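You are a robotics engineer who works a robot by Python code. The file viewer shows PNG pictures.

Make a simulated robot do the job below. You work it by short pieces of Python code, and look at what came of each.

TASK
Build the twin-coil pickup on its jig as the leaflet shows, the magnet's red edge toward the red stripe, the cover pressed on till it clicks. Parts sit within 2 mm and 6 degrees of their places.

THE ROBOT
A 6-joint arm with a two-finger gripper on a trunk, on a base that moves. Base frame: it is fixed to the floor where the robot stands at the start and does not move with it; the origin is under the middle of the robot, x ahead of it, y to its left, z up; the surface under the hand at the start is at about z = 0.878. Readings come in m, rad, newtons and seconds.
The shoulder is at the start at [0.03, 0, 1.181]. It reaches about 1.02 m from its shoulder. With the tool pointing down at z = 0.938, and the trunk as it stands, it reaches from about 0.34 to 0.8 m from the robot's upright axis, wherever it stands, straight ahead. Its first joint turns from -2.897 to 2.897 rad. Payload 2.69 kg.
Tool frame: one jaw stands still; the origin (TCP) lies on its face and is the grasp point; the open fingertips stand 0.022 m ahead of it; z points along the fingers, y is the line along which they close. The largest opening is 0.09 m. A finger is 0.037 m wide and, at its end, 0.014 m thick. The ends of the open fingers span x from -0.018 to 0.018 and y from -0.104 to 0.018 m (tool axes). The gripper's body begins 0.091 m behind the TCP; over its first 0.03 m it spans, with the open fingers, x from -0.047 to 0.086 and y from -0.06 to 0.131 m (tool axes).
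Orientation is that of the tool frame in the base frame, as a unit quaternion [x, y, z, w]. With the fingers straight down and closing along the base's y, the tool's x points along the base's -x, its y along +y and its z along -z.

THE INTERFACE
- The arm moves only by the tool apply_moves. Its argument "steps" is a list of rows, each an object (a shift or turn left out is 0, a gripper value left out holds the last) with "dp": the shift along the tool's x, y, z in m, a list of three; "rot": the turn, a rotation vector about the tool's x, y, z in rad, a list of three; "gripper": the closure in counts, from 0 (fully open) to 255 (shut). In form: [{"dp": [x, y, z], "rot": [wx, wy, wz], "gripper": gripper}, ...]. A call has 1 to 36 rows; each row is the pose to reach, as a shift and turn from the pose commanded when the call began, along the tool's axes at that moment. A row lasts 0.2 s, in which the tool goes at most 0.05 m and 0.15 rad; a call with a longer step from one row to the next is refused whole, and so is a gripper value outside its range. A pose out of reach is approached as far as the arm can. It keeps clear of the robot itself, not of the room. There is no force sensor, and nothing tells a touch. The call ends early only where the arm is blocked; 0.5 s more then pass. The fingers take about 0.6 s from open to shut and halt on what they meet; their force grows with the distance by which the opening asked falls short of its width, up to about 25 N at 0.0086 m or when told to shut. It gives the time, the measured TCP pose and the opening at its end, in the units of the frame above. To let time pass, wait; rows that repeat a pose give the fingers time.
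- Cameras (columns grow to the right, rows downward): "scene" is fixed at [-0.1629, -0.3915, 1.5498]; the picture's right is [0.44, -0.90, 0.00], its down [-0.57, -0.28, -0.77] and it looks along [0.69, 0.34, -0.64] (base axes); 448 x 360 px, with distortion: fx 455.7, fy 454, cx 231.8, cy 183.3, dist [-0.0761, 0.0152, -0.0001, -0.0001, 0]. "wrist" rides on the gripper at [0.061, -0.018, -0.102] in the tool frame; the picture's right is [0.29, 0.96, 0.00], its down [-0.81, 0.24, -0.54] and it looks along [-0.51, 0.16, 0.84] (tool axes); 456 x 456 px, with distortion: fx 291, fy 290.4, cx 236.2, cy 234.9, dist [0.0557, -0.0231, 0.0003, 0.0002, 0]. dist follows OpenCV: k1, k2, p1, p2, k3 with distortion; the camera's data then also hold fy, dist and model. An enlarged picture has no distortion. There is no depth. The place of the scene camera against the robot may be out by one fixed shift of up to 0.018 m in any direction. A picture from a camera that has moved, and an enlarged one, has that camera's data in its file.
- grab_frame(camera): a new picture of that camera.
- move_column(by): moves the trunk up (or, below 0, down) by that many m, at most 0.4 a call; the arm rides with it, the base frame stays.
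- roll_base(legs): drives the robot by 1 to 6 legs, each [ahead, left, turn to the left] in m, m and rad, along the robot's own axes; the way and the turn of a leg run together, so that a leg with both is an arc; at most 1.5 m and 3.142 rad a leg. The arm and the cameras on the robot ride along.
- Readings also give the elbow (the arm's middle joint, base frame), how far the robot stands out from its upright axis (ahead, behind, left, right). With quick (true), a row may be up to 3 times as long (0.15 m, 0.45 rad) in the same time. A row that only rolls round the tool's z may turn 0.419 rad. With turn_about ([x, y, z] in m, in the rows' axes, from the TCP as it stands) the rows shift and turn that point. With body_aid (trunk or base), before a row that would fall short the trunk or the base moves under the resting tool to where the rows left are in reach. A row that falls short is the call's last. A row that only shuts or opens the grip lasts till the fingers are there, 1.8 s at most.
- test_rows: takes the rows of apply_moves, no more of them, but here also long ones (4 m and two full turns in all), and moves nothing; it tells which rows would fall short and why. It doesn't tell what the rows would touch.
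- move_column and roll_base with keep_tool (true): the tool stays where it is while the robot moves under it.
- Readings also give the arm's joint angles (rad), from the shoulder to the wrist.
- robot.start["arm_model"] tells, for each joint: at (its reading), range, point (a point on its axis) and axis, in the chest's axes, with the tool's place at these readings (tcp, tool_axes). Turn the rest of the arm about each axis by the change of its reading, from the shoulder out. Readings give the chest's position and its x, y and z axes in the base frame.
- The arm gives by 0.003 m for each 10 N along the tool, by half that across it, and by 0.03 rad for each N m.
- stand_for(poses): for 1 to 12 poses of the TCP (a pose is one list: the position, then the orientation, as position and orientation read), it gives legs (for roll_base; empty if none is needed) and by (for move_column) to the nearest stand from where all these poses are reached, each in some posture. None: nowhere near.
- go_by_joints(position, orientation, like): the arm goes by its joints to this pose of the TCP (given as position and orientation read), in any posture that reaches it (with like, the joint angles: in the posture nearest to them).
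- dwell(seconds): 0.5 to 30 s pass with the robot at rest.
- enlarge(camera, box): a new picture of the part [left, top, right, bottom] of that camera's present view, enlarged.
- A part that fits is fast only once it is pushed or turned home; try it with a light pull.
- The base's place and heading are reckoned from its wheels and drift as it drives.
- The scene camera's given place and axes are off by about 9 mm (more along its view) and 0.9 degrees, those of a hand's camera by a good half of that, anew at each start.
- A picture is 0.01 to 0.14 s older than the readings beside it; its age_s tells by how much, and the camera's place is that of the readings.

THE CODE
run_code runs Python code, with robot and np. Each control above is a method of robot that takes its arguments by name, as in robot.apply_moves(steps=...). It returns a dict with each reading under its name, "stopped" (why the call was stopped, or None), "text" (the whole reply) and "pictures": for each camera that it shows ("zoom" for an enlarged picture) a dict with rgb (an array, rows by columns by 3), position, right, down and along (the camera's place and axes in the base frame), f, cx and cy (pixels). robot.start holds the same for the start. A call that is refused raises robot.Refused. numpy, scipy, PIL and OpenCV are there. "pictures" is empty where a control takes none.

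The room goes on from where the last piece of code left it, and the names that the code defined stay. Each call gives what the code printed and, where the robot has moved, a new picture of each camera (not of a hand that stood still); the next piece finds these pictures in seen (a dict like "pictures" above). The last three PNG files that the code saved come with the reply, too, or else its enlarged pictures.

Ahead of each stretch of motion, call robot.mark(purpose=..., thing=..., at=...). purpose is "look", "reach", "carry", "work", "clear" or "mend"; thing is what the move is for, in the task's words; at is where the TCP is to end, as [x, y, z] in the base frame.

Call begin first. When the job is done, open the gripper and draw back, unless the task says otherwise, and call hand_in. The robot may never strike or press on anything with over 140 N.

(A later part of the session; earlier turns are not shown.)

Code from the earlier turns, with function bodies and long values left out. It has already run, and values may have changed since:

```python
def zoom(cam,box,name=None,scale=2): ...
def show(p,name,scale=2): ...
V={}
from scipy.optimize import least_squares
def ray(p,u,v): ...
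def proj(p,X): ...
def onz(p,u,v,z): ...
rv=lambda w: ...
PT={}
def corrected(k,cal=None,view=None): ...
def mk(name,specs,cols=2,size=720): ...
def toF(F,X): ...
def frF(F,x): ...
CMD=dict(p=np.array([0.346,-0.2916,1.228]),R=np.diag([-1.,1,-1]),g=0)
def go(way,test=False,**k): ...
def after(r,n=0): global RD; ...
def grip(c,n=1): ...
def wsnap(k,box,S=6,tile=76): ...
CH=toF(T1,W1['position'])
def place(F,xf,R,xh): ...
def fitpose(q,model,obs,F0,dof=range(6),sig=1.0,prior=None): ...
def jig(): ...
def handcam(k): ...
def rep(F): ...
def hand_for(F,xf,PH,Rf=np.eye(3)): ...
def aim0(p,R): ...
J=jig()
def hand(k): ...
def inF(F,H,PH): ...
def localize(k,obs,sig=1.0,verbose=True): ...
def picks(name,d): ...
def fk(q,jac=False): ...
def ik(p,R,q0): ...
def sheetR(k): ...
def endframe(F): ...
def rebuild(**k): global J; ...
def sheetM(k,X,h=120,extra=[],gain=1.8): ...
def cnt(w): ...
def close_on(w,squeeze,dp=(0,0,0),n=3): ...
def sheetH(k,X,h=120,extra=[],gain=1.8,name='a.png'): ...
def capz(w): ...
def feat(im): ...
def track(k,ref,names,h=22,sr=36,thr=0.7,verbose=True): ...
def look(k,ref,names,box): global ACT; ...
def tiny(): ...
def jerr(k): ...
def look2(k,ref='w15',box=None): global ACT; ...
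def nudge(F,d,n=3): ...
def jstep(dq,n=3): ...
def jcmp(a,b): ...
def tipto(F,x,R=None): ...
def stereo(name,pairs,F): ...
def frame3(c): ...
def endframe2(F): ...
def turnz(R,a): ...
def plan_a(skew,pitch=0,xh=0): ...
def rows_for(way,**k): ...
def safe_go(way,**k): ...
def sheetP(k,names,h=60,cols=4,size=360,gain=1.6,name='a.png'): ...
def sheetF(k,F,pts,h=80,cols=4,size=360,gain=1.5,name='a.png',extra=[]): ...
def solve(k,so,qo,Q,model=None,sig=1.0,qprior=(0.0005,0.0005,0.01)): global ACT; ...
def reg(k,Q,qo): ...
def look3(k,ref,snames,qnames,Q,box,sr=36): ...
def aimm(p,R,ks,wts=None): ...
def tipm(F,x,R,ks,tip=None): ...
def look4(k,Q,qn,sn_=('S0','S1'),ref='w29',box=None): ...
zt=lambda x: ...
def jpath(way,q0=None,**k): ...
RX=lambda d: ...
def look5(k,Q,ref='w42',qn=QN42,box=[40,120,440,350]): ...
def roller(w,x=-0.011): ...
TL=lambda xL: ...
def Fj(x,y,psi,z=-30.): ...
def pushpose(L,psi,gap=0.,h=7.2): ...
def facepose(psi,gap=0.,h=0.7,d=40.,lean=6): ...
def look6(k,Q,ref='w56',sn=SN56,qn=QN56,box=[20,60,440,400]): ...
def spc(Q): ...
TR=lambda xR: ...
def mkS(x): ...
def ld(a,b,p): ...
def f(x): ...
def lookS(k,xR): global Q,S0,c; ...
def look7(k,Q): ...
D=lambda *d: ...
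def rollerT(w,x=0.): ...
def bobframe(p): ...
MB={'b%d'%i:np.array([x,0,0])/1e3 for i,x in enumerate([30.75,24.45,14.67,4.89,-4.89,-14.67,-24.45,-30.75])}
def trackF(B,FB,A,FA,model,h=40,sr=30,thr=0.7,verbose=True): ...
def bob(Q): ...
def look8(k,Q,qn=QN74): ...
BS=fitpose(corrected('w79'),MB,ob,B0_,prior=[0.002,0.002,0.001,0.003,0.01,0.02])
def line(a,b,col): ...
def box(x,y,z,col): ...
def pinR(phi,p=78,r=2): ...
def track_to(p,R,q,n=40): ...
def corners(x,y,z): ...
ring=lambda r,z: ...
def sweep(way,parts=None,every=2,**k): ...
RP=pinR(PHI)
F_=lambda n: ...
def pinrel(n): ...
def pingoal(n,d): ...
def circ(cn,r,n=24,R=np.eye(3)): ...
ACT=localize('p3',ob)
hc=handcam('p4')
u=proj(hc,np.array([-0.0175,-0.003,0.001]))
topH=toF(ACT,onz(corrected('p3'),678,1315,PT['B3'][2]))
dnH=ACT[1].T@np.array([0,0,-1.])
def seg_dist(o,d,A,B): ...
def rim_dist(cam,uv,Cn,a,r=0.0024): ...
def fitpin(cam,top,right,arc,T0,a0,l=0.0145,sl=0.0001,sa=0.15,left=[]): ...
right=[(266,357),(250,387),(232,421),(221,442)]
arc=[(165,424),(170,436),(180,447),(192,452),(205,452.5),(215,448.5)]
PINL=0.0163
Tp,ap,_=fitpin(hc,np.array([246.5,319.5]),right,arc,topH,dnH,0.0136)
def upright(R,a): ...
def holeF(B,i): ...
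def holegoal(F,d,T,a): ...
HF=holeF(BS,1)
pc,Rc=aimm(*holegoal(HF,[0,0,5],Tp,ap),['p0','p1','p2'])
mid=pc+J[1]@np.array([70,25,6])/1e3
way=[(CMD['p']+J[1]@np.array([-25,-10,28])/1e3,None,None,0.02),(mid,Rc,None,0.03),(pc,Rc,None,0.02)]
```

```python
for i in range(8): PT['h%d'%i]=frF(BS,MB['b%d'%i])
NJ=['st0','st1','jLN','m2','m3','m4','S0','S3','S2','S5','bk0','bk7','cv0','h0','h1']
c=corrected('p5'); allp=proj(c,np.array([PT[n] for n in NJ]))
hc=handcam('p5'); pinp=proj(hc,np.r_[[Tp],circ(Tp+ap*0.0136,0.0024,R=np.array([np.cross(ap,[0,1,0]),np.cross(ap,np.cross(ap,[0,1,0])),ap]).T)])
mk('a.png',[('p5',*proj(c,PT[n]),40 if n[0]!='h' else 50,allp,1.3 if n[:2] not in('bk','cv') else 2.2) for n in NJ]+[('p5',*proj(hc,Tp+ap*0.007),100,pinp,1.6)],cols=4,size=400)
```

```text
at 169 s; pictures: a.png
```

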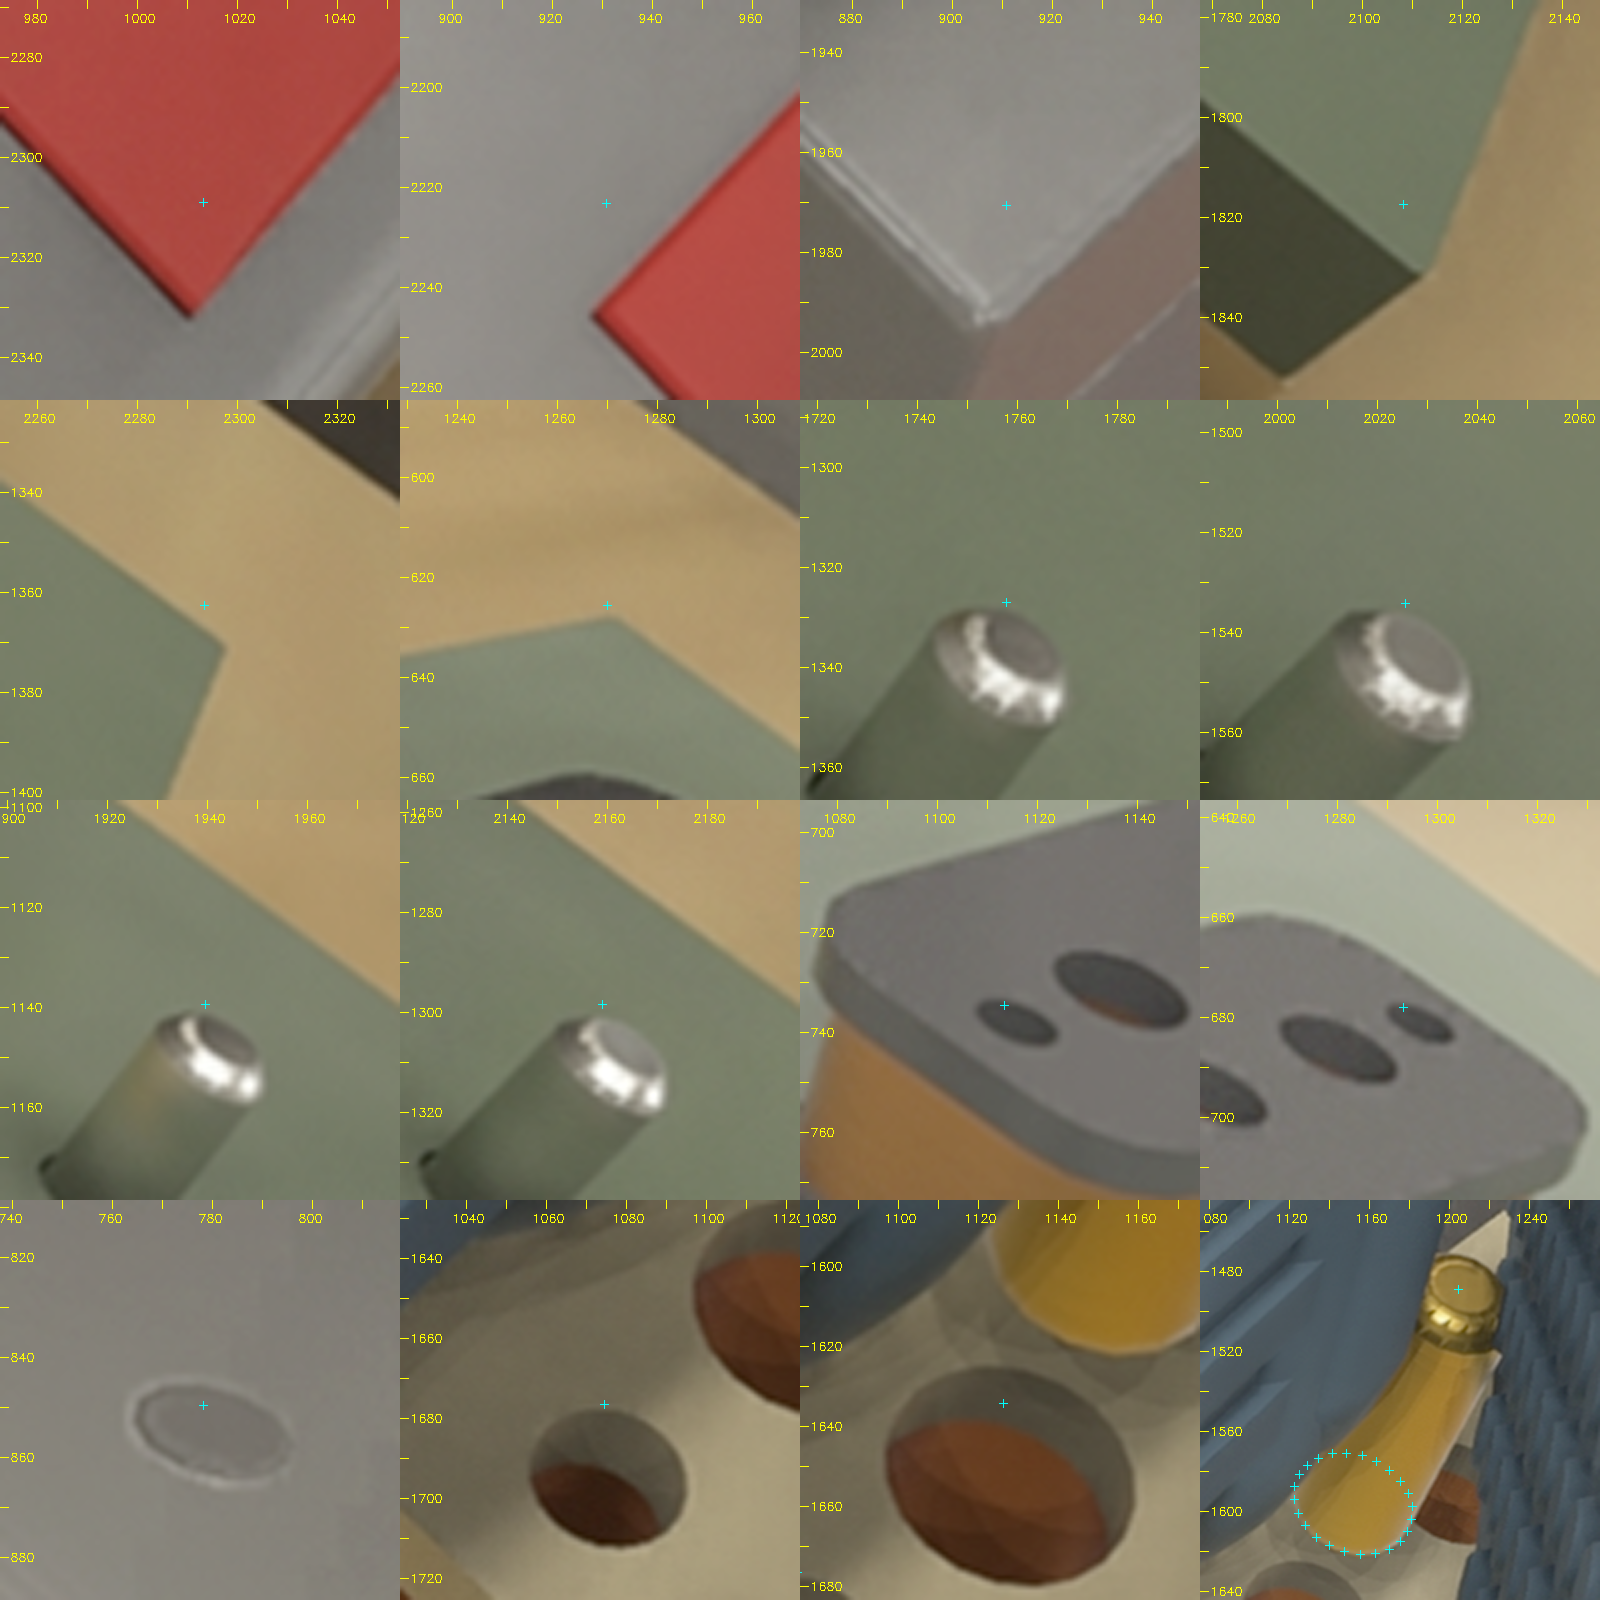

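```python
ob=picks('a.png',dict(st0=(191,315),st1=(593,314),jLN=(982,318),m2=(1424,279),m3=(228,648),m4=(609,615),S0=(1023,646),S3=(1423,652),S2=(225,1040),S5=(630,1046),bk0=(1017,1023),bk7=(1421,1022),cv0=(211,1433),h0=(608,1478),h1=(1010,1476)))
ACT=localize('p5',{n:v for n,v in ob.items() if n[0]!='h'},sig={'m2':2,'m3':2,'m4':2,'cv0':2,'bk0':1.5,'bk7':1.5}); c=corrected('p5')
for n in ('h0','h1'): print(n,(onz(c,*ob[n],PT[n][2])-PT[n])@J[1]*1e3)
def tiprel(F,T,a):
    d=toF(F,frF(ACT,T+a*PINL))*1e3; v=F[1].T@ACT[1]@a
    print('pin tip from hole: back %.2f side %.2f up %.2f; tilt back %.1f side %.1f deg'%(*d,*np.degrees(v[:2]))); return d
HF=(onz(c,*ob['h1'],PT['h1'][2]),HF[1]); tiprel(HF,Tp,ap); tiny()
```

```text
loc [ 0.53 -1.73  0.2   1.57  0.87  1.59] res {'st0': 0.6, 'st1': 0.7, 'jLN': 1.4, 'm2': 1.5, 'm3': 0.7, 'm4': 2.4, 'S0': 0.3, 'S3': 1.3, 'S2': 0.6, 'S5': 0.8, 'bk0': 0.9, 'bk7': 1.0, 'cv0': 1.7}
p5 hand-cmd mm [-0.27 -0.4   1.15] mrad [ 1.7 -2.2 -4.7]
h0 [-0.278   0.0355  0.    ]
h1 [-0.2653  0.0741  0.    ]
pin tip from hole: back 0.01 side -0.26 up 5.20; tilt back 0.1 side -0.1 deg
at 169 s; pictures: z.png
```

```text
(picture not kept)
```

```python
robot.mark(purpose='carry',thing='brass pin',at=[float(x) for x in CMD['p']-[0,0,0.009]])
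go([(CMD['p']+HF[1]@np.array([0,0.2,-9])/1e3,None,None,0.002)])
NJS=['st0','st1','jLN','m2','m3','m4','S0','S3','S2','S5','bk0','bk7']
def lookJ(k,ref,names=NJS,box=[130,90,420,420]):
    global ACT,c
    wsnap(k,box); ACT=localize(k,track(k,ref,names,verbose=False),verbose=False); c=corrected(k)
def pinview(k,T,a,extra=[]):
    hc=handcam(k); e1=np.cross(a,[0,1,0]); pp=proj(hc,np.r_[[T],circ(T+a*0.0136,0.0024,12,R=np.array([e1,np.cross(a,e1),a]).T)])
    mk('a.png',[(k,*proj(hc,T+a*0.009),130,pp,1.6)]+extra,cols=1+len(extra),size=750)
lookJ('p6','p5'); tiprel(HF,Tp,ap); pinview('p6',Tp,ap)
```

```text
rows 6 t 170.8 stopped None pos [0.4797, -0.1338, 0.9556] pos-cmd mm [-0.5  1.6 -1. ] rot mrad [ 0.3 -0.3 -4.6] width 0.0043
p6 hand-cmd mm [-0.46 -0.82  1.04] mrad [ 0.7 -1.2 -4.7]
pin tip from hole: back -0.38 side 0.24 up -3.91; tilt back 0.1 side 0.0 deg
at 171 s; pictures: scene, wrist, a.png
```

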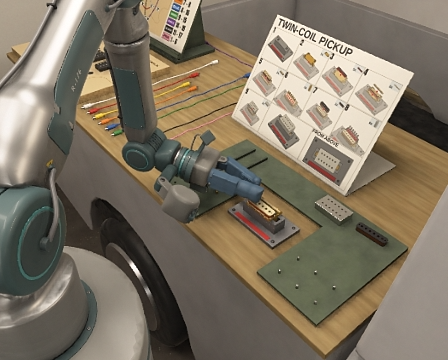

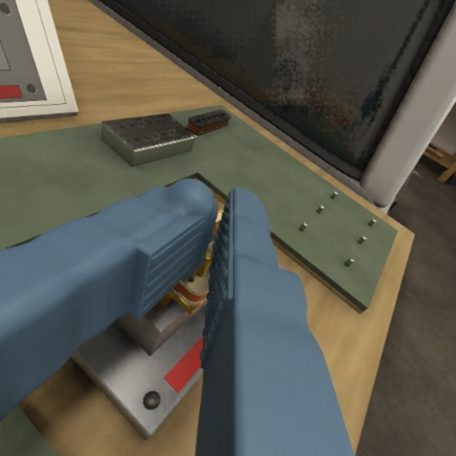

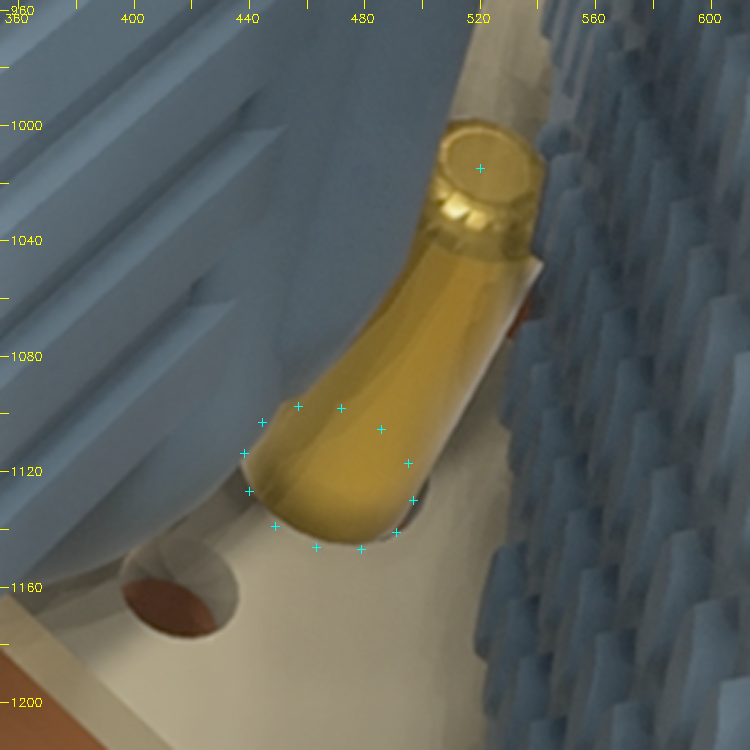

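```python
go([(CMD['p']+HF[1]@np.array([0.2,-0.2,-2.5])/1e3,None,None,0.0015)])
robot.mark(purpose='clear',thing='brass pin',at=[float(x) for x in CMD['p']])
grip(cnt(0.0105))
lookJ('p7','p5'); tiprel(HF,Tp,ap); pinview('p7',Tp,ap)
zoom('scene',[240,185,285,221],'b.png',2)
```

```text
rows 2 t 171.5 stopped None pos [0.4799, -0.1344, 0.9554] pos-cmd mm [-0.5  0.8  1.3] rot mrad [-2.5 -1.9 -1.6] width 0.0043
rows 1 t 172.1 stopped None pos [0.4799, -0.1343, 0.9552] pos-cmd mm [-0.5  0.9  1.1] rot mrad [ 1.1  2.4 -1.4] width 0.0107
p7 hand-cmd mm [-1.35  0.02  0.64] mrad [ 0.3 -0.9 -4.5]
pin tip from hole: back 0.80 side 0.77 up -6.81; tilt back 0.1 side 0.0 deg
at 172 s; pictures: scene, wrist, a.png, b.png
```

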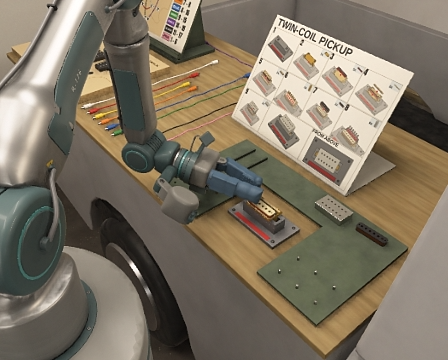

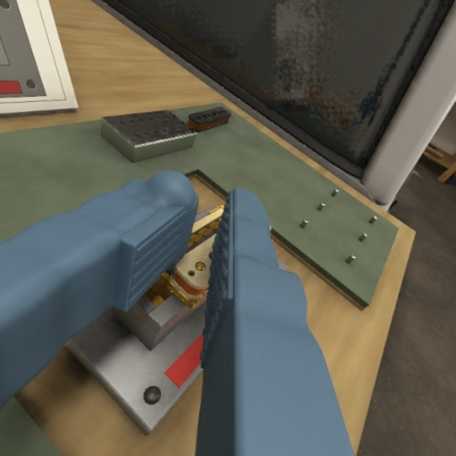

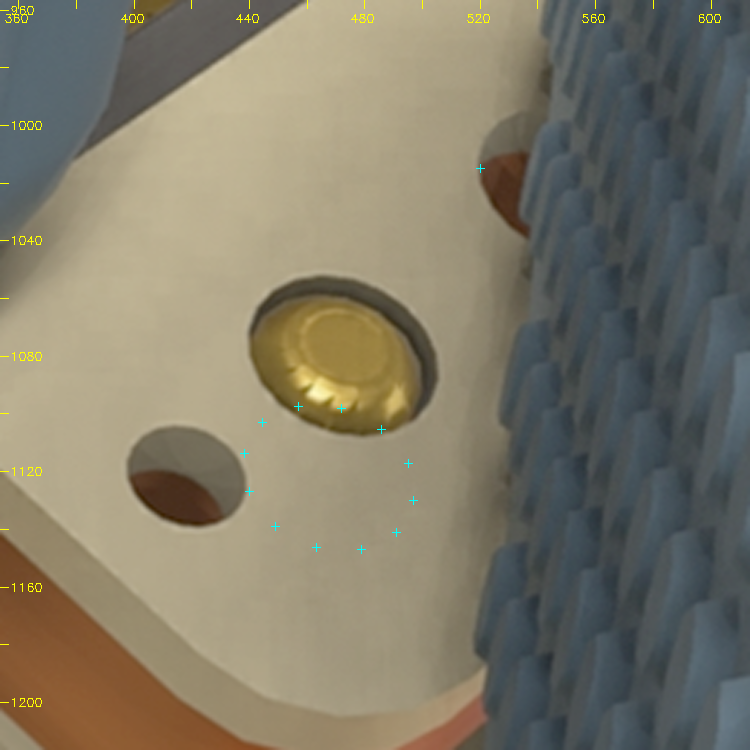

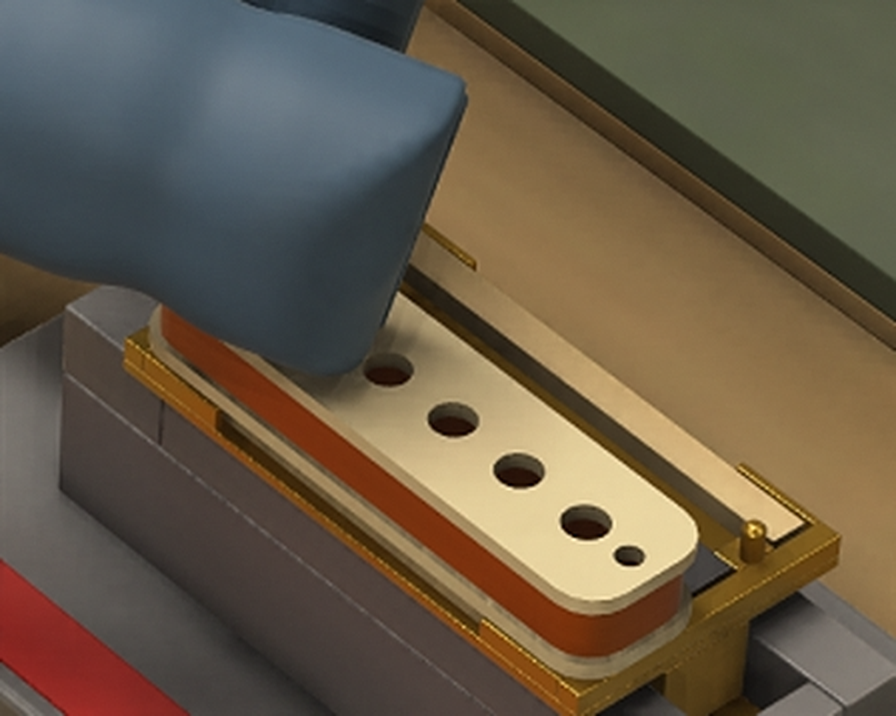

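```python
PINL=0.0147; RIM=0.0136
HIST=['p0','p1','p2','p5','p6']
def blend(p,R,k=None,w=0.4):
    ks=HIST[-8:]; wt=[(1-w)/len(ks)]*len(ks)
    return aimm(p,R,ks+[k],wt+[w]) if k else aimm(p,R,ks)
NB=['m0','m1','m2','m5','m6','st0','st1','st3','raR','jLN','jLF','S0','S3','m3']
def pinpts(n): return np.r_[circ(PT[n]-[0,0,0.0082],0.0024,12),circ(PT[n],0.0013,8)]
def lookP(k,n,ref,names,box=[60,20,446,420],h=110):
    global ACT,c
    wsnap(k,box); ob=track(k,ref,names,verbose=False); ACT=localize(k,ob); c=corrected(k); d=pinrel(n)
    mk('a.png',[(k,*proj(c,PT[n]-[0,0,0.004]),h,proj(c,pinpts(n)),1.6)],cols=1,size=660); return d
def to_pin(n,thing):
    pc,Rc=blend(*pingoal(n,[0,2.4,6]))
    up=CMD['p']+[0,0,0.008]; over=pc+[0,0,0.022]
    mid=0.5*(up+over); mid[2]=up[2]
    robot.mark(purpose='reach',thing=thing,at=[float(x) for x in pc])
    return safe_go([(up,None,None,0.008),(mid,Rc,None,0.035),(over,Rc,None,0.025),(pc,Rc,None,0.008)])
to_pin('B4','brass pin')
d=lookP('p8','B4','p0',NB+['B2','B5'])
```

```text
rows 11 t 174.7 stopped None pos [0.4774, 0.0253, 0.9147] pos-cmd mm [0.3 1.5 0.3] rot mrad [-4.   0.2 -1.5] width 0.0107
loc [ 0.59 -1.31  1.97 -0.85  2.46  1.05] res {'m1': 0.5, 'm2': 0.2, 'm6': 2.5, 'st0': 0.7, 'st1': 0.5, 'st3': 0.3, 'raR': 1.8, 'jLN': 0.4, 'jLF': 1.4, 'S0': 0.4, 'S3': 0.5, 'm3': 0.7}
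p8 hand-cmd mm [ 0.19 -0.69  0.62] mrad [-3.6 -0.4 -3.3]
pinch point from pin top: back -0.46, to fixed side 1.96, up 5.62 turn deg [0.11 0.19 0.09]
at 175 s; pictures: scene, wrist, a.png
```

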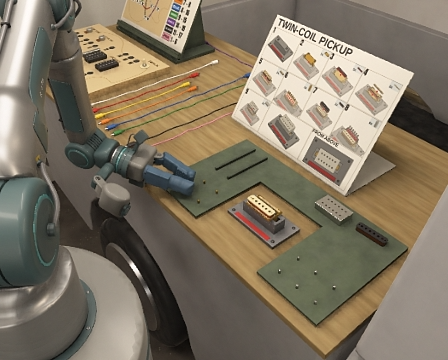

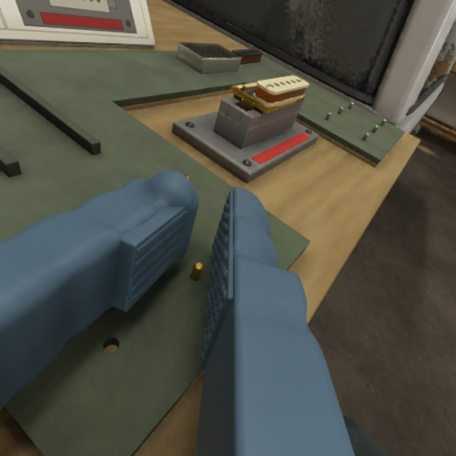

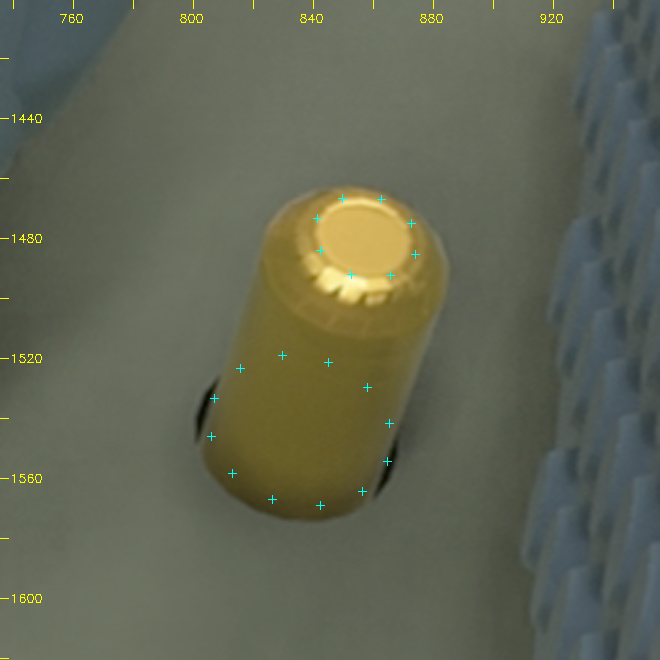

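```python
def down_pin(n,k,thing):
    HIST.append(k)
    way=[(*blend(*pingoal(n,[0,1.1,1.5]),k),None,0.003),(*blend(*pingoal(n,[0,0.0,-1.1]),k),None,0.0015)]
    robot.mark(purpose='reach',thing=thing,at=[float(x) for x in way[-1][0]]); go(way)
down_pin('B4','p8','brass pin')
d=lookP('p9','B4','p8',NB)
```

```text
rows 4 t 175.6 stopped None pos [0.4793, 0.027, 0.9075] pos-cmd mm [0.1 2.5 0. ] rot mrad [-3.6  1.  -0.6] width 0.0107
loc [ 0.81 -1.44  2.26 -1.92  1.49 -0.27] res {'m1': 1.1, 'm2': 0.3, 'm5': 19.0, 'm6': 0.8, 'st0': 0.4, 'st1': 0.6, 'st3': 0.3, 'raR': 0.4, 'jLN': 0.5, 'jLF': 0.5, 'S0': 0.6, 'S3': 0.5, 'm3': 1.2}
p9 hand-cmd mm [-0.11  0.24  0.73] mrad [-3.1  1.  -2.6]
pinch point from pin top: back 0.74, to fixed side -0.08, up -1.19 turn deg [0.13 0.05 0.08]
at 176 s; pictures: scene, wrist, a.png
```

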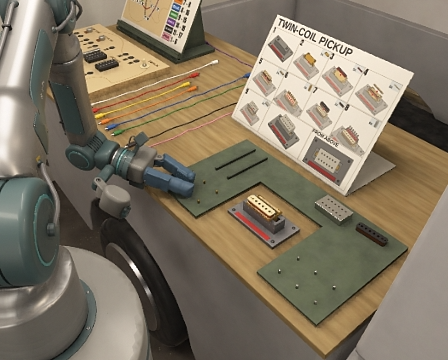

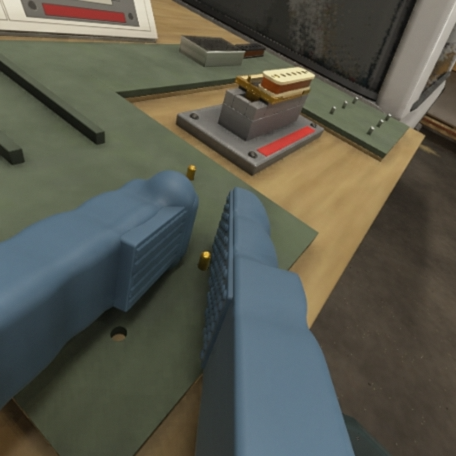

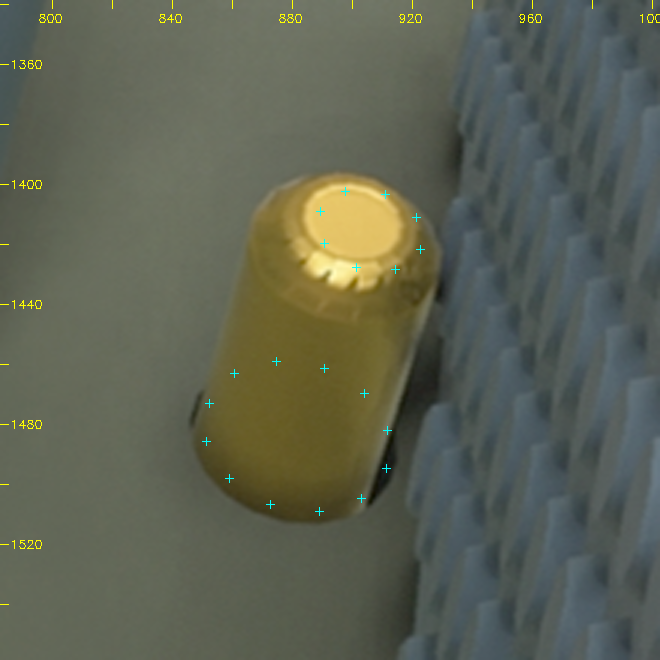

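```python
from scipy.ndimage import gaussian_filter, map_coordinates
def basis(a): e1=np.cross(a,[0,1.,0]); e1/=np.linalg.norm(e1); return np.array([e1,np.cross(a,e1),a]).T
def edge_at(G,p,n,sr):
    t=np.arange(-sr,sr+.01,0.25); tg=np.array([-n[1],n[0]]); s=0
    for o in (-1.5,0,1.5):
        P=p+o*tg+t[:,None]*n; s=s+np.array([map_coordinates(G[...,ch],[P[:,1],P[:,0]],order=1) for ch in range(3)])
    g=np.linalg.norm(np.gradient(s,axis=1),axis=0); i=g.argmax(); return p+t[i]*n
def top_centre(k,T,sr=16):
    "centre of the pin's top face: the place where a ring of its size has the strongest edge all round"
    hc=handcam(k); u=proj(hc,T); G=gaussian_filter(V[k]['rgb'].astype(float),(1,1,0)); best=None
    ring_=proj(hc,circ(T,0.0013,32,basis(dnH)))-u; inn=[ring_*f for f in (0.2,0.5,0.8)]
    L=G.mean(2)
    for dx in np.arange(-sr,sr+.1,0.5):
        for dy in np.arange(-sr,sr+.1,0.5):
            q=u+[dx,dy]; A=np.concatenate([map_coordinates(L,(q+r)[:,::-1].T,order=1) for r in inn]); B=map_coordinates(L,(q+ring_*1.2)[:,::-1].T,order=1)
            sc=np.minimum(np.abs(B-A.mean()),40).mean()/(A.std()+2)
            if best is None or sc>best[0]: best=(sc,q)
    return best[1]
def autopin(k,T,a,top=None,rim=True,lo=0.003,hi=None,show_=True):
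    hc=handcam(k); G=gaussian_filter(V[k]['rgb'].astype(float),(1,1,0)); T0=T.copy(); top=proj(hc,T) if top is None else np.array(top,float)
    hi=hi or (0.0125 if rim else 0.0075)
    for sr in (9,4):
        w=np.cross(a,T+a*0.008-CH); w/=np.linalg.norm(w); w*=np.sign(w[1]); right=[]; arc=[]
        for s_ in np.linspace(lo,hi,7):
            p=proj(hc,T+a*s_+w*0.0024); n=p-proj(hc,T+a*s_); right.append(tuple(edge_at(G,p,n/np.linalg.norm(n),sr)))
        if rim:
            v=np.cross(w,a); v*=np.sign(v@(CH-T)); cn=proj(hc,T+a*RIM)
            for t in np.radians([-60,-40,-20,0,20,40,60]):
                p=proj(hc,T+a*RIM+0.0024*(np.cos(t)*v+np.sin(t)*w)); n=p-cn; arc.append(tuple(edge_at(G,p,n/np.linalg.norm(n),sr+2)))
        def un(x): b=dnH+np.array([0,x[3],x[4]]); return T0+x[:3],b/np.linalg.norm(b)
        def f(x):
            T_,b=un(x); r=list(proj(hc,T_)-top)+[(abs(seg_dist(*ray(hc,*p),T_,T_+b))-0.0024)*12500 for p in right]+[rim_dist(hc,np.array(p),T_+b*RIM,b) for p in arc]
            return np.r_[r,(x[:3]@dnH)/0.0001,x[4]/(0.15 if rim else 0.005)]
        s=least_squares(f,np.r_[0,0,0,(a-dnH)[1],0],x_scale=[1e-3]*3+[.05,.05],loss='soft_l1'); T,a=un(s.x)
    print('pin res',s.fun.round(1),'top',(T*1e3).round(2),'tilt side %.1f along %.1f deg'%tuple(np.degrees(s.x[3:5])))
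    if show_: mk('a.png',[(k,*proj(hc,T+a*0.009),130,np.r_[proj(hc,np.r_[circ(T,0.0013,8,basis(a)),circ(T+a*(RIM if rim else 0.0082),0.0024,12,basis(a))]),right],1.6)],cols=1,size=780)
    return T,a
def close_pin(k,n,ref,names):
    global Tp,ap,ACT,c
    grip(cnt(0.0015)); wsnap(k,[60,20,446,420]); ACT=localize(k,track(k,ref,names,verbose=False),verbose=False); c=corrected(k); pinrel(n)
    T=toF(ACT,PT[n]); T[1]=-0.0017; u=top_centre(k,T); T=toF(ACT,onz(c,*u,PT[n][2]))
    a=toF(ACT,PT[n]-[0,0,0.0082])-T; a=a/np.linalg.norm(a); a=dnH+0.5*(a-dnH)
    Tp,ap=autopin(k,T,a/np.linalg.norm(a),u,rim=False)
close_pin('p10','B4','p9',NB)
```

```text
rows 1 t 176.6 stopped None pos [0.4795, 0.0267, 0.9076] pos-cmd mm [0.3 2.2 0.1] rot mrad [-0.5 -1.7 -2.1] width 0.0043
p10 hand-cmd mm [0.05 0.1  0.45] mrad [-5.5  0.8 -3.3]
pinch point from pin top: back 0.55, to fixed side -0.21, up -1.47 turn deg [0.15 0.19 0.04]
pin res [ 0.2  0.1 -3.8  1.6  0.9  0.6  0.2 -0.3 -0.8 -0.  -0. ] top [-9.92 -1.81  3.  ] tilt side -0.6 along -0.0 deg
at 177 s; pictures: scene, wrist, a.png
```

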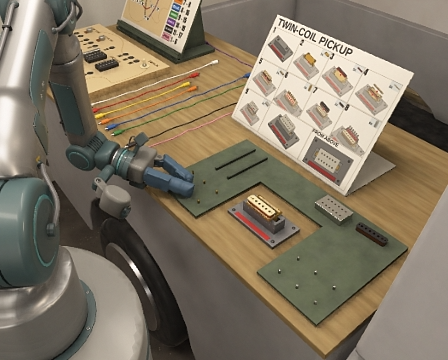

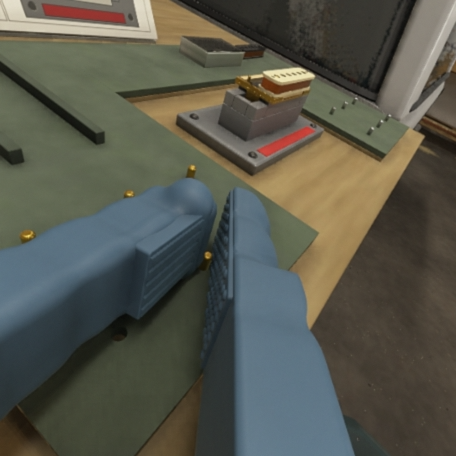

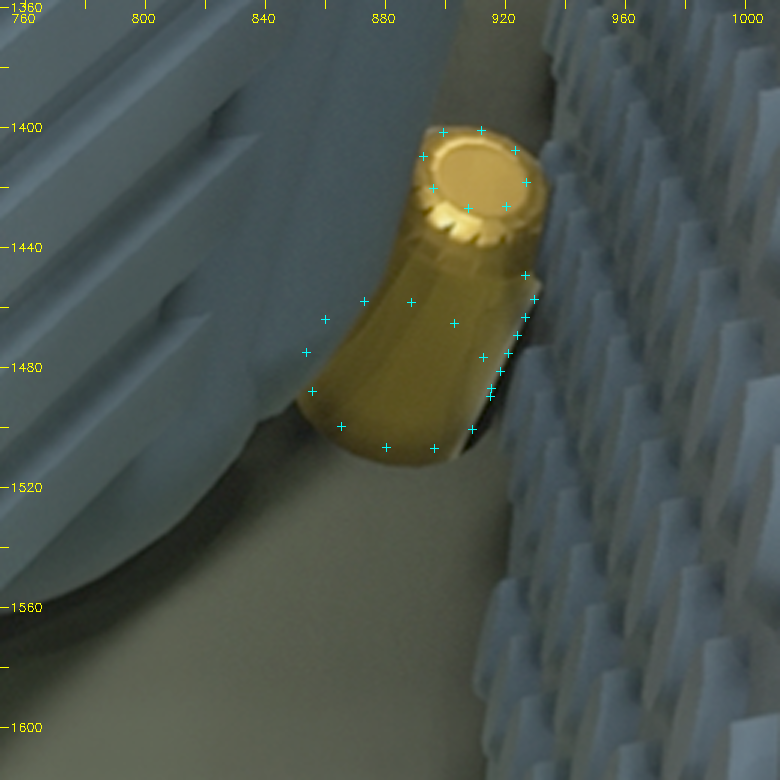

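```python
print(RD['time'],RD['gripper_width'],CMD['g'])
Tp=toF(ACT,onz(c,911,1416.5,PT['B4'][2])); Tp,ap=autopin('p10',Tp,ap,(911,1416.5),rim=False,lo=0.004,hi=0.0085,show_=False)
def carry_pin(HF,thing,up=4.5):
    pc,Rc=blend(*holegoal(HF,[0,0,up],Tp,ap))
    P0=CMD['p'].copy(); dirn=(P0-pc)*[1,1,0]; L=np.linalg.norm(dirn); dirn/=L
    a_=P0+[0,0,0.009]; b_=P0-dirn*0.15*L; b_[2]=pc[2]-0.012; m_=pc+dirn*0.4*L+[0,0,0.008]
    robot.mark(purpose='carry',thing=thing,at=[float(x) for x in pc])
    return safe_go([(a_,None,None,0.004),(b_,None,None,0.02),(m_,Rc,None,0.03),(pc,Rc,None,0.018)])
def holeview(k,HF,extra=True):
    global Tp,ap
    Tp,ap=autopin(k,Tp,ap,show_=False); hc=handcam(k); d=tiprel(HF,Tp,ap)
    pp=np.r_[proj(hc,np.r_[circ(Tp,0.0013,8,basis(ap)),circ(Tp+ap*RIM,0.0024,12,basis(ap))]),proj(c,circ(HF[0],0.00258,12))]
    mk('a.png',[(k,*proj(hc,Tp+ap*0.011),135,pp,1.6)],cols=1,size=810); return d
HF=(PT['h2']+J[1]@np.array([-0.27,0.06,0])/1e3,HF[1])
carry_pin(HF,'brass pin')
lookJ('p11','p5'); d=holeview('p11',HF)
```

```text
176.6 0.0043 250
pin res [ 0.4  0.2  0.4  0.5  0.2  0.   0.  -0.2 -0.4 -0.  -0. ] top [-9.96 -1.66  2.77] tilt side -2.7 along -0.0 deg
rows 13 t 180.2 stopped None pos [0.4749, -0.1423, 0.9619] pos-cmd mm [-0.8  1.9 -1.4] rot mrad [-3.3  1.8  0.8] width 0.0043
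p11 hand-cmd mm [-1.01  0.18 -0.27] mrad [-4.7 -1.7 -0.7]
pin res [ 4.   0.7  0.6  0.7  0.4  0.4  0.2  0.2 -0.   0.3  0.3  0.   0.2  0.2 -0.5 -0.5 -0.1 -0. ] top [-9.96 -1.37  2.8 ] tilt side -4.6 along -0.4 deg
pin tip from hole: back 0.69 side 0.44 up 3.32; tilt back 0.1 side -1.9 deg
at 180 s; pictures: scene, wrist, a.png
```

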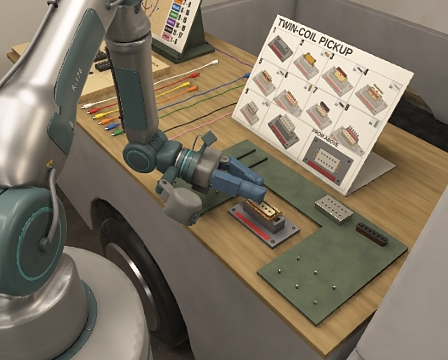

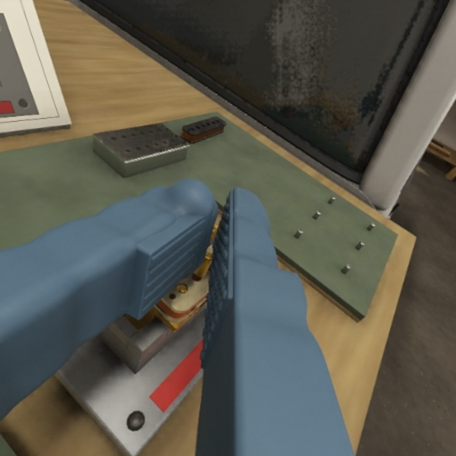

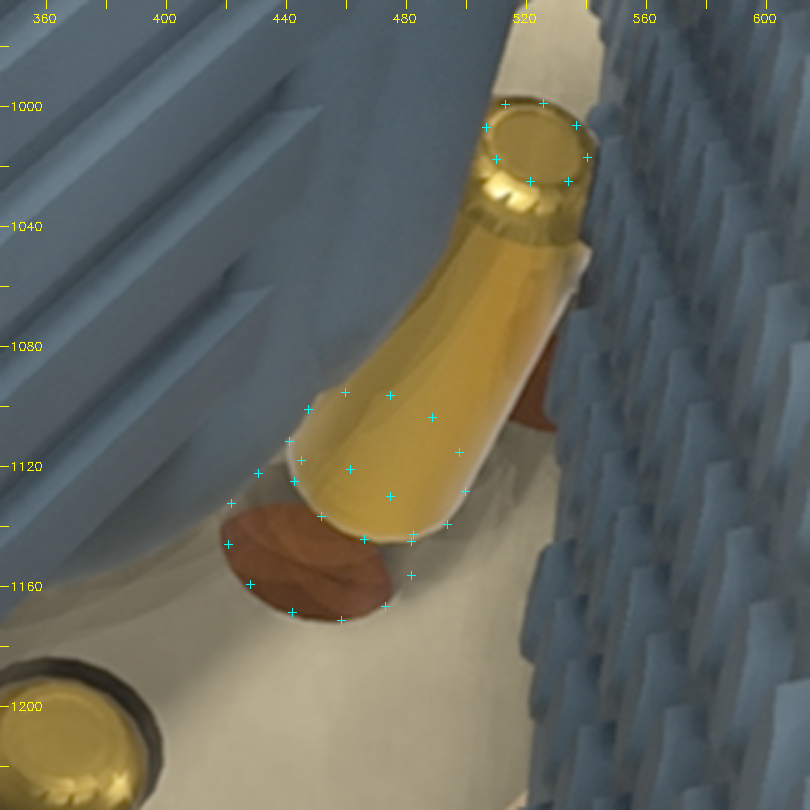

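```python
def enter(HF,k,thing,depth=-1.8):
    HIST.append(k)
    way=[(*blend(*holegoal(HF,[0,0,1.2],Tp,ap),k),None,0.0015),(*blend(*holegoal(HF,[0,0,depth],Tp,ap),k),None,0.0015)]
    robot.mark(purpose='carry',thing=thing,at=[float(x) for x in way[-1][0]]); go(way)
def seat(HF,d,k,ref,thing,names=NJS):
    go([(CMD['p']+HF[1]@np.array([-0.6*d[0],-0.6*d[1],-4.6-d[2]])/1e3,None,None,0.0015)])
    robot.mark(purpose='clear',thing=thing,at=[float(x) for x in CMD['p']])
    grip(cnt(0.0105)); lookJ(k,ref,names)
    mk('a.png',[(k,*proj(c,HF[0]),150,proj(c,circ(HF[0],0.00258,12)),1.6)],cols=1,size=600)
HF=(HF[0]+HF[1]@np.array([0.1,-0.1,0])/1e3,HF[1])
enter(HF,'p11','brass pin')
lookJ('p12','p11'); d=holeview('p12',HF)
```

```text
rows 5 t 181.4 stopped None pos [0.4753, -0.1416, 0.9583] pos-cmd mm [-1.5  2.6  0.7] rot mrad [-5.6 -3.2  3.8] width 0.0043
p12 hand-cmd mm [-0.83  1.01  1.25] mrad [-4.3 -4.7  0.3]
pin res [ 0.6  0.3  0.2  0.2  0.2  0.5  0.3  0.3  0.   0.5  0.3  0.3  0.1 -0.2 -0.4 -0.7 -0.  -0. ] top [-9.96 -1.32  2.77] tilt side -4.9 along -0.2 deg
pin tip from hole: back 1.07 side -0.10 up -0.89; tilt back -0.3 side -0.4 deg
at 181 s; pictures: scene, wrist, a.png
```

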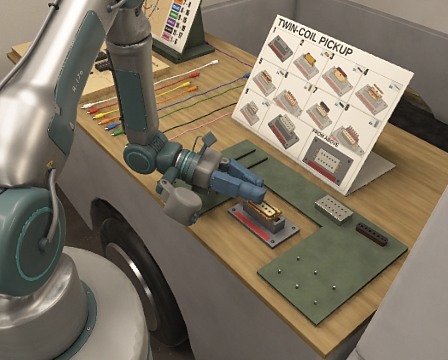

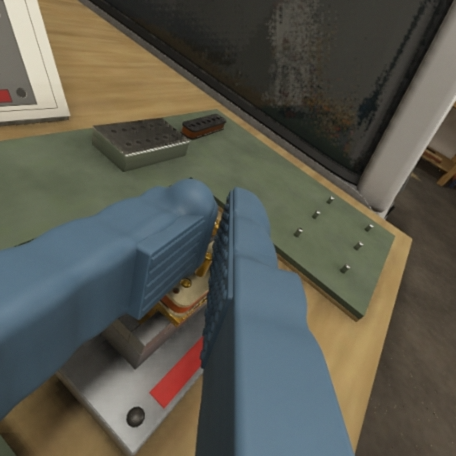

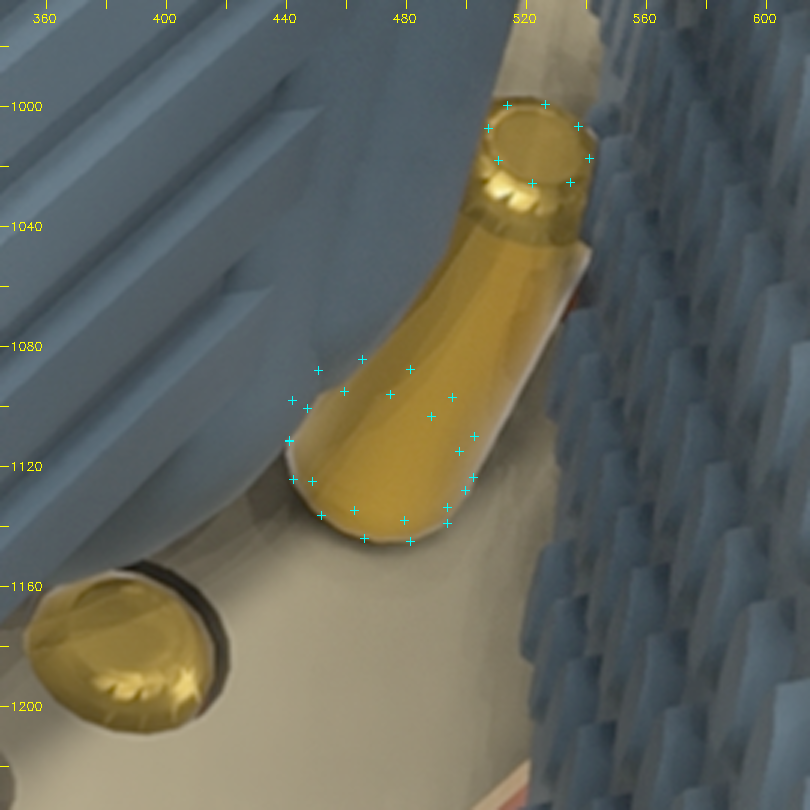

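```python
def holes(cam): return proj(cam,np.concatenate([circ(PT['h%d'%i]+J[1]@np.array([-0.2,0.05,0])/1e3,0.00258 if i else 0.00155,10) for i in (0,1)]))
mk('a.png',[(k,*proj(corrected(k),PT['h1']),170,holes(corrected(k)),1.6) for k in ('p11','p12')],cols=2,size=800)
zoom('scene',[240,185,285,221],'b.png',2)
```

```text
at 181 s; pictures: a.png, b.png
```

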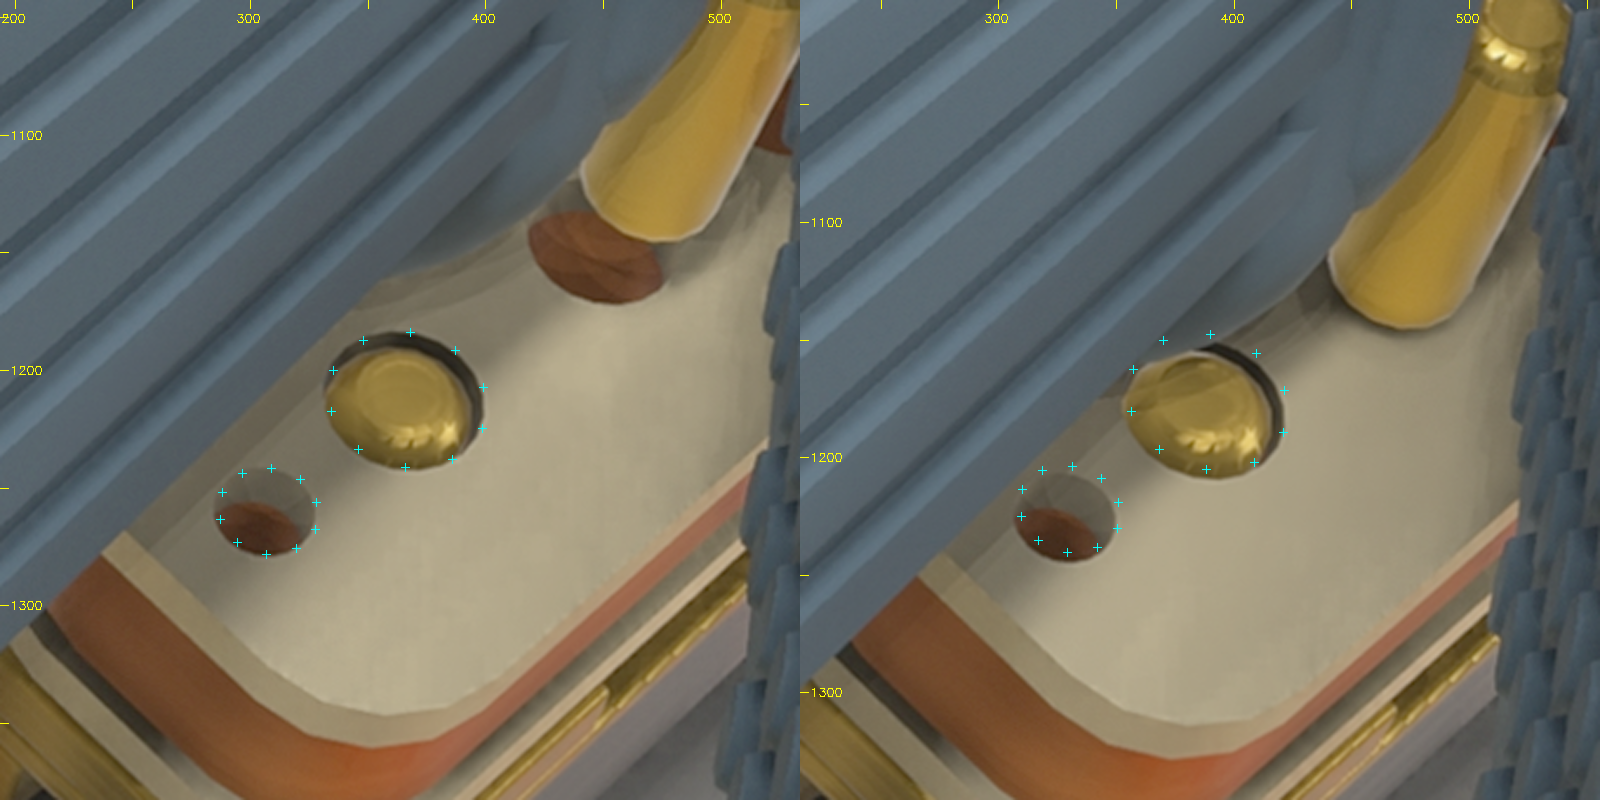

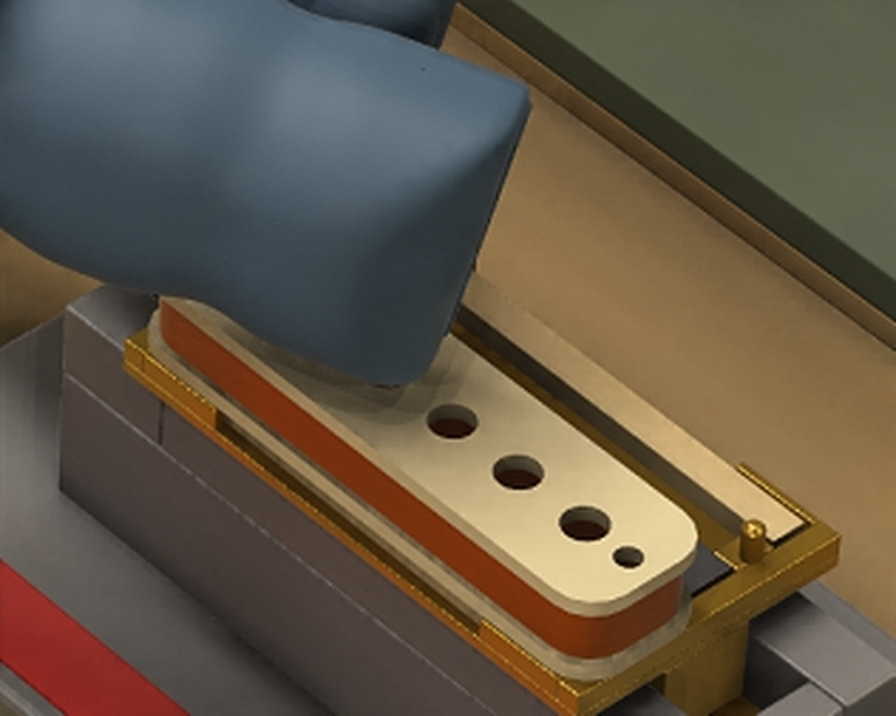

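```python
HIST.append('p12')
def deeper(HF,d,g=0.85,depth=-4.5):
    cor=np.array([-g*d[0],-g*d[1],0]); P0=CMD['p'].copy()
    go([(P0+HF[1]@(cor+[0,0,-0.5])/1e3,None,None,0.001),(P0+HF[1]@(cor+[0,0,depth-d[2]])/1e3,None,None,0.0015)])
deeper(HF,d)
lookJ('p13','p11'); print(tiprel(HF,Tp,ap)); hc=handcam('p13')
def inview(k,HF):
    hc=handcam(k); pp=np.r_[proj(hc,circ(Tp,0.0013,8,basis(ap))),proj(c,circ(HF[0],0.00258,12))]
    mk('a.png',[(k,*proj(hc,Tp+ap*0.009),125,pp,1.6)],cols=1,size=625)
inview('p13',HF)
```

```text
rows 4 t 182.7 stopped None pos [0.4776, -0.1433, 0.9534] pos-cmd mm [ 0.7  1.8 -0.6] rot mrad [-1.9 -0.8  1.8] width 0.0043
p13 hand-cmd mm [ 0.39 -0.25  0.09] mrad [-2.2 -3.3  0.5]
pin tip from hole: back -1.25 side -0.95 up -5.66; tilt back -0.2 side -0.4 deg
[-1.2493 -0.9528 -5.6604]
at 183 s; pictures: scene, wrist, a.png
```

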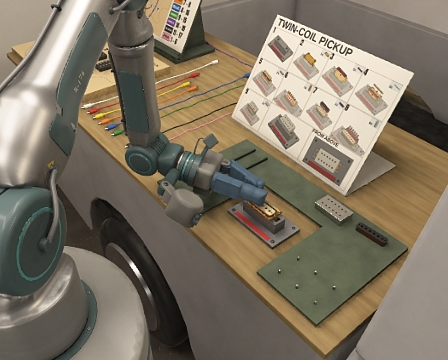

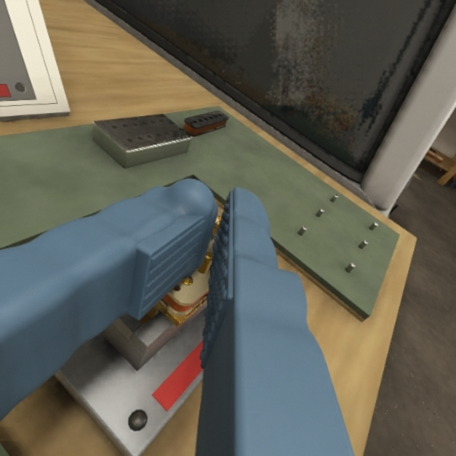

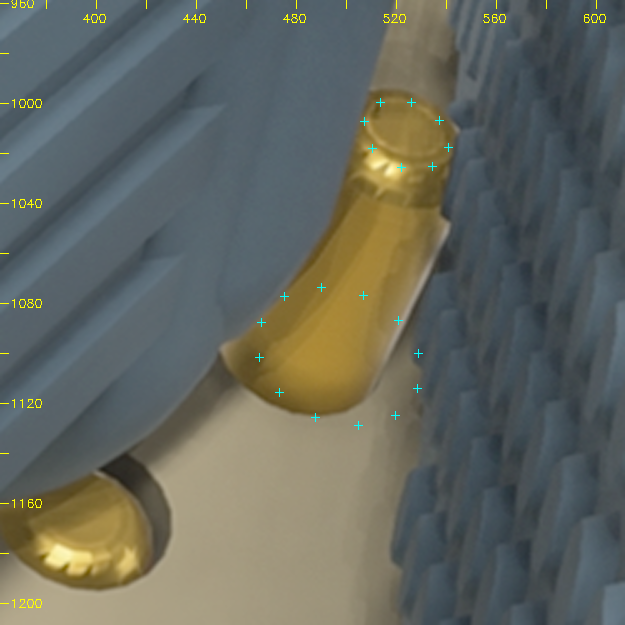

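```python
HIST.append('p13')
def release(HF,k,ref,thing,names=NJS):
    robot.mark(purpose='clear',thing=thing,at=[float(x) for x in CMD['p']])
    grip(cnt(0.0105)); lookJ(k,ref,names)
    mk('a.png',[(k,*proj(c,HF[0]+J[1][:,0]*0.005),190,proj(c,circ(HF[0],0.00258,12)),1.6)],cols=1,size=760)
release(HF,'p14','p11','brass pin')
zoom('scene',[240,185,285,221],'b.png',2)
```

```text
rows 1 t 183.4 stopped None pos [0.4772, -0.1435, 0.9535] pos-cmd mm [ 0.3  1.6 -0.5] rot mrad [-0.   1.7  0.1] width 0.0106
p14 hand-cmd mm [-0.29 -0.62  0.26] mrad [-2.4 -2.7  0.9]
at 183 s; pictures: scene, wrist, a.png, b.png
```

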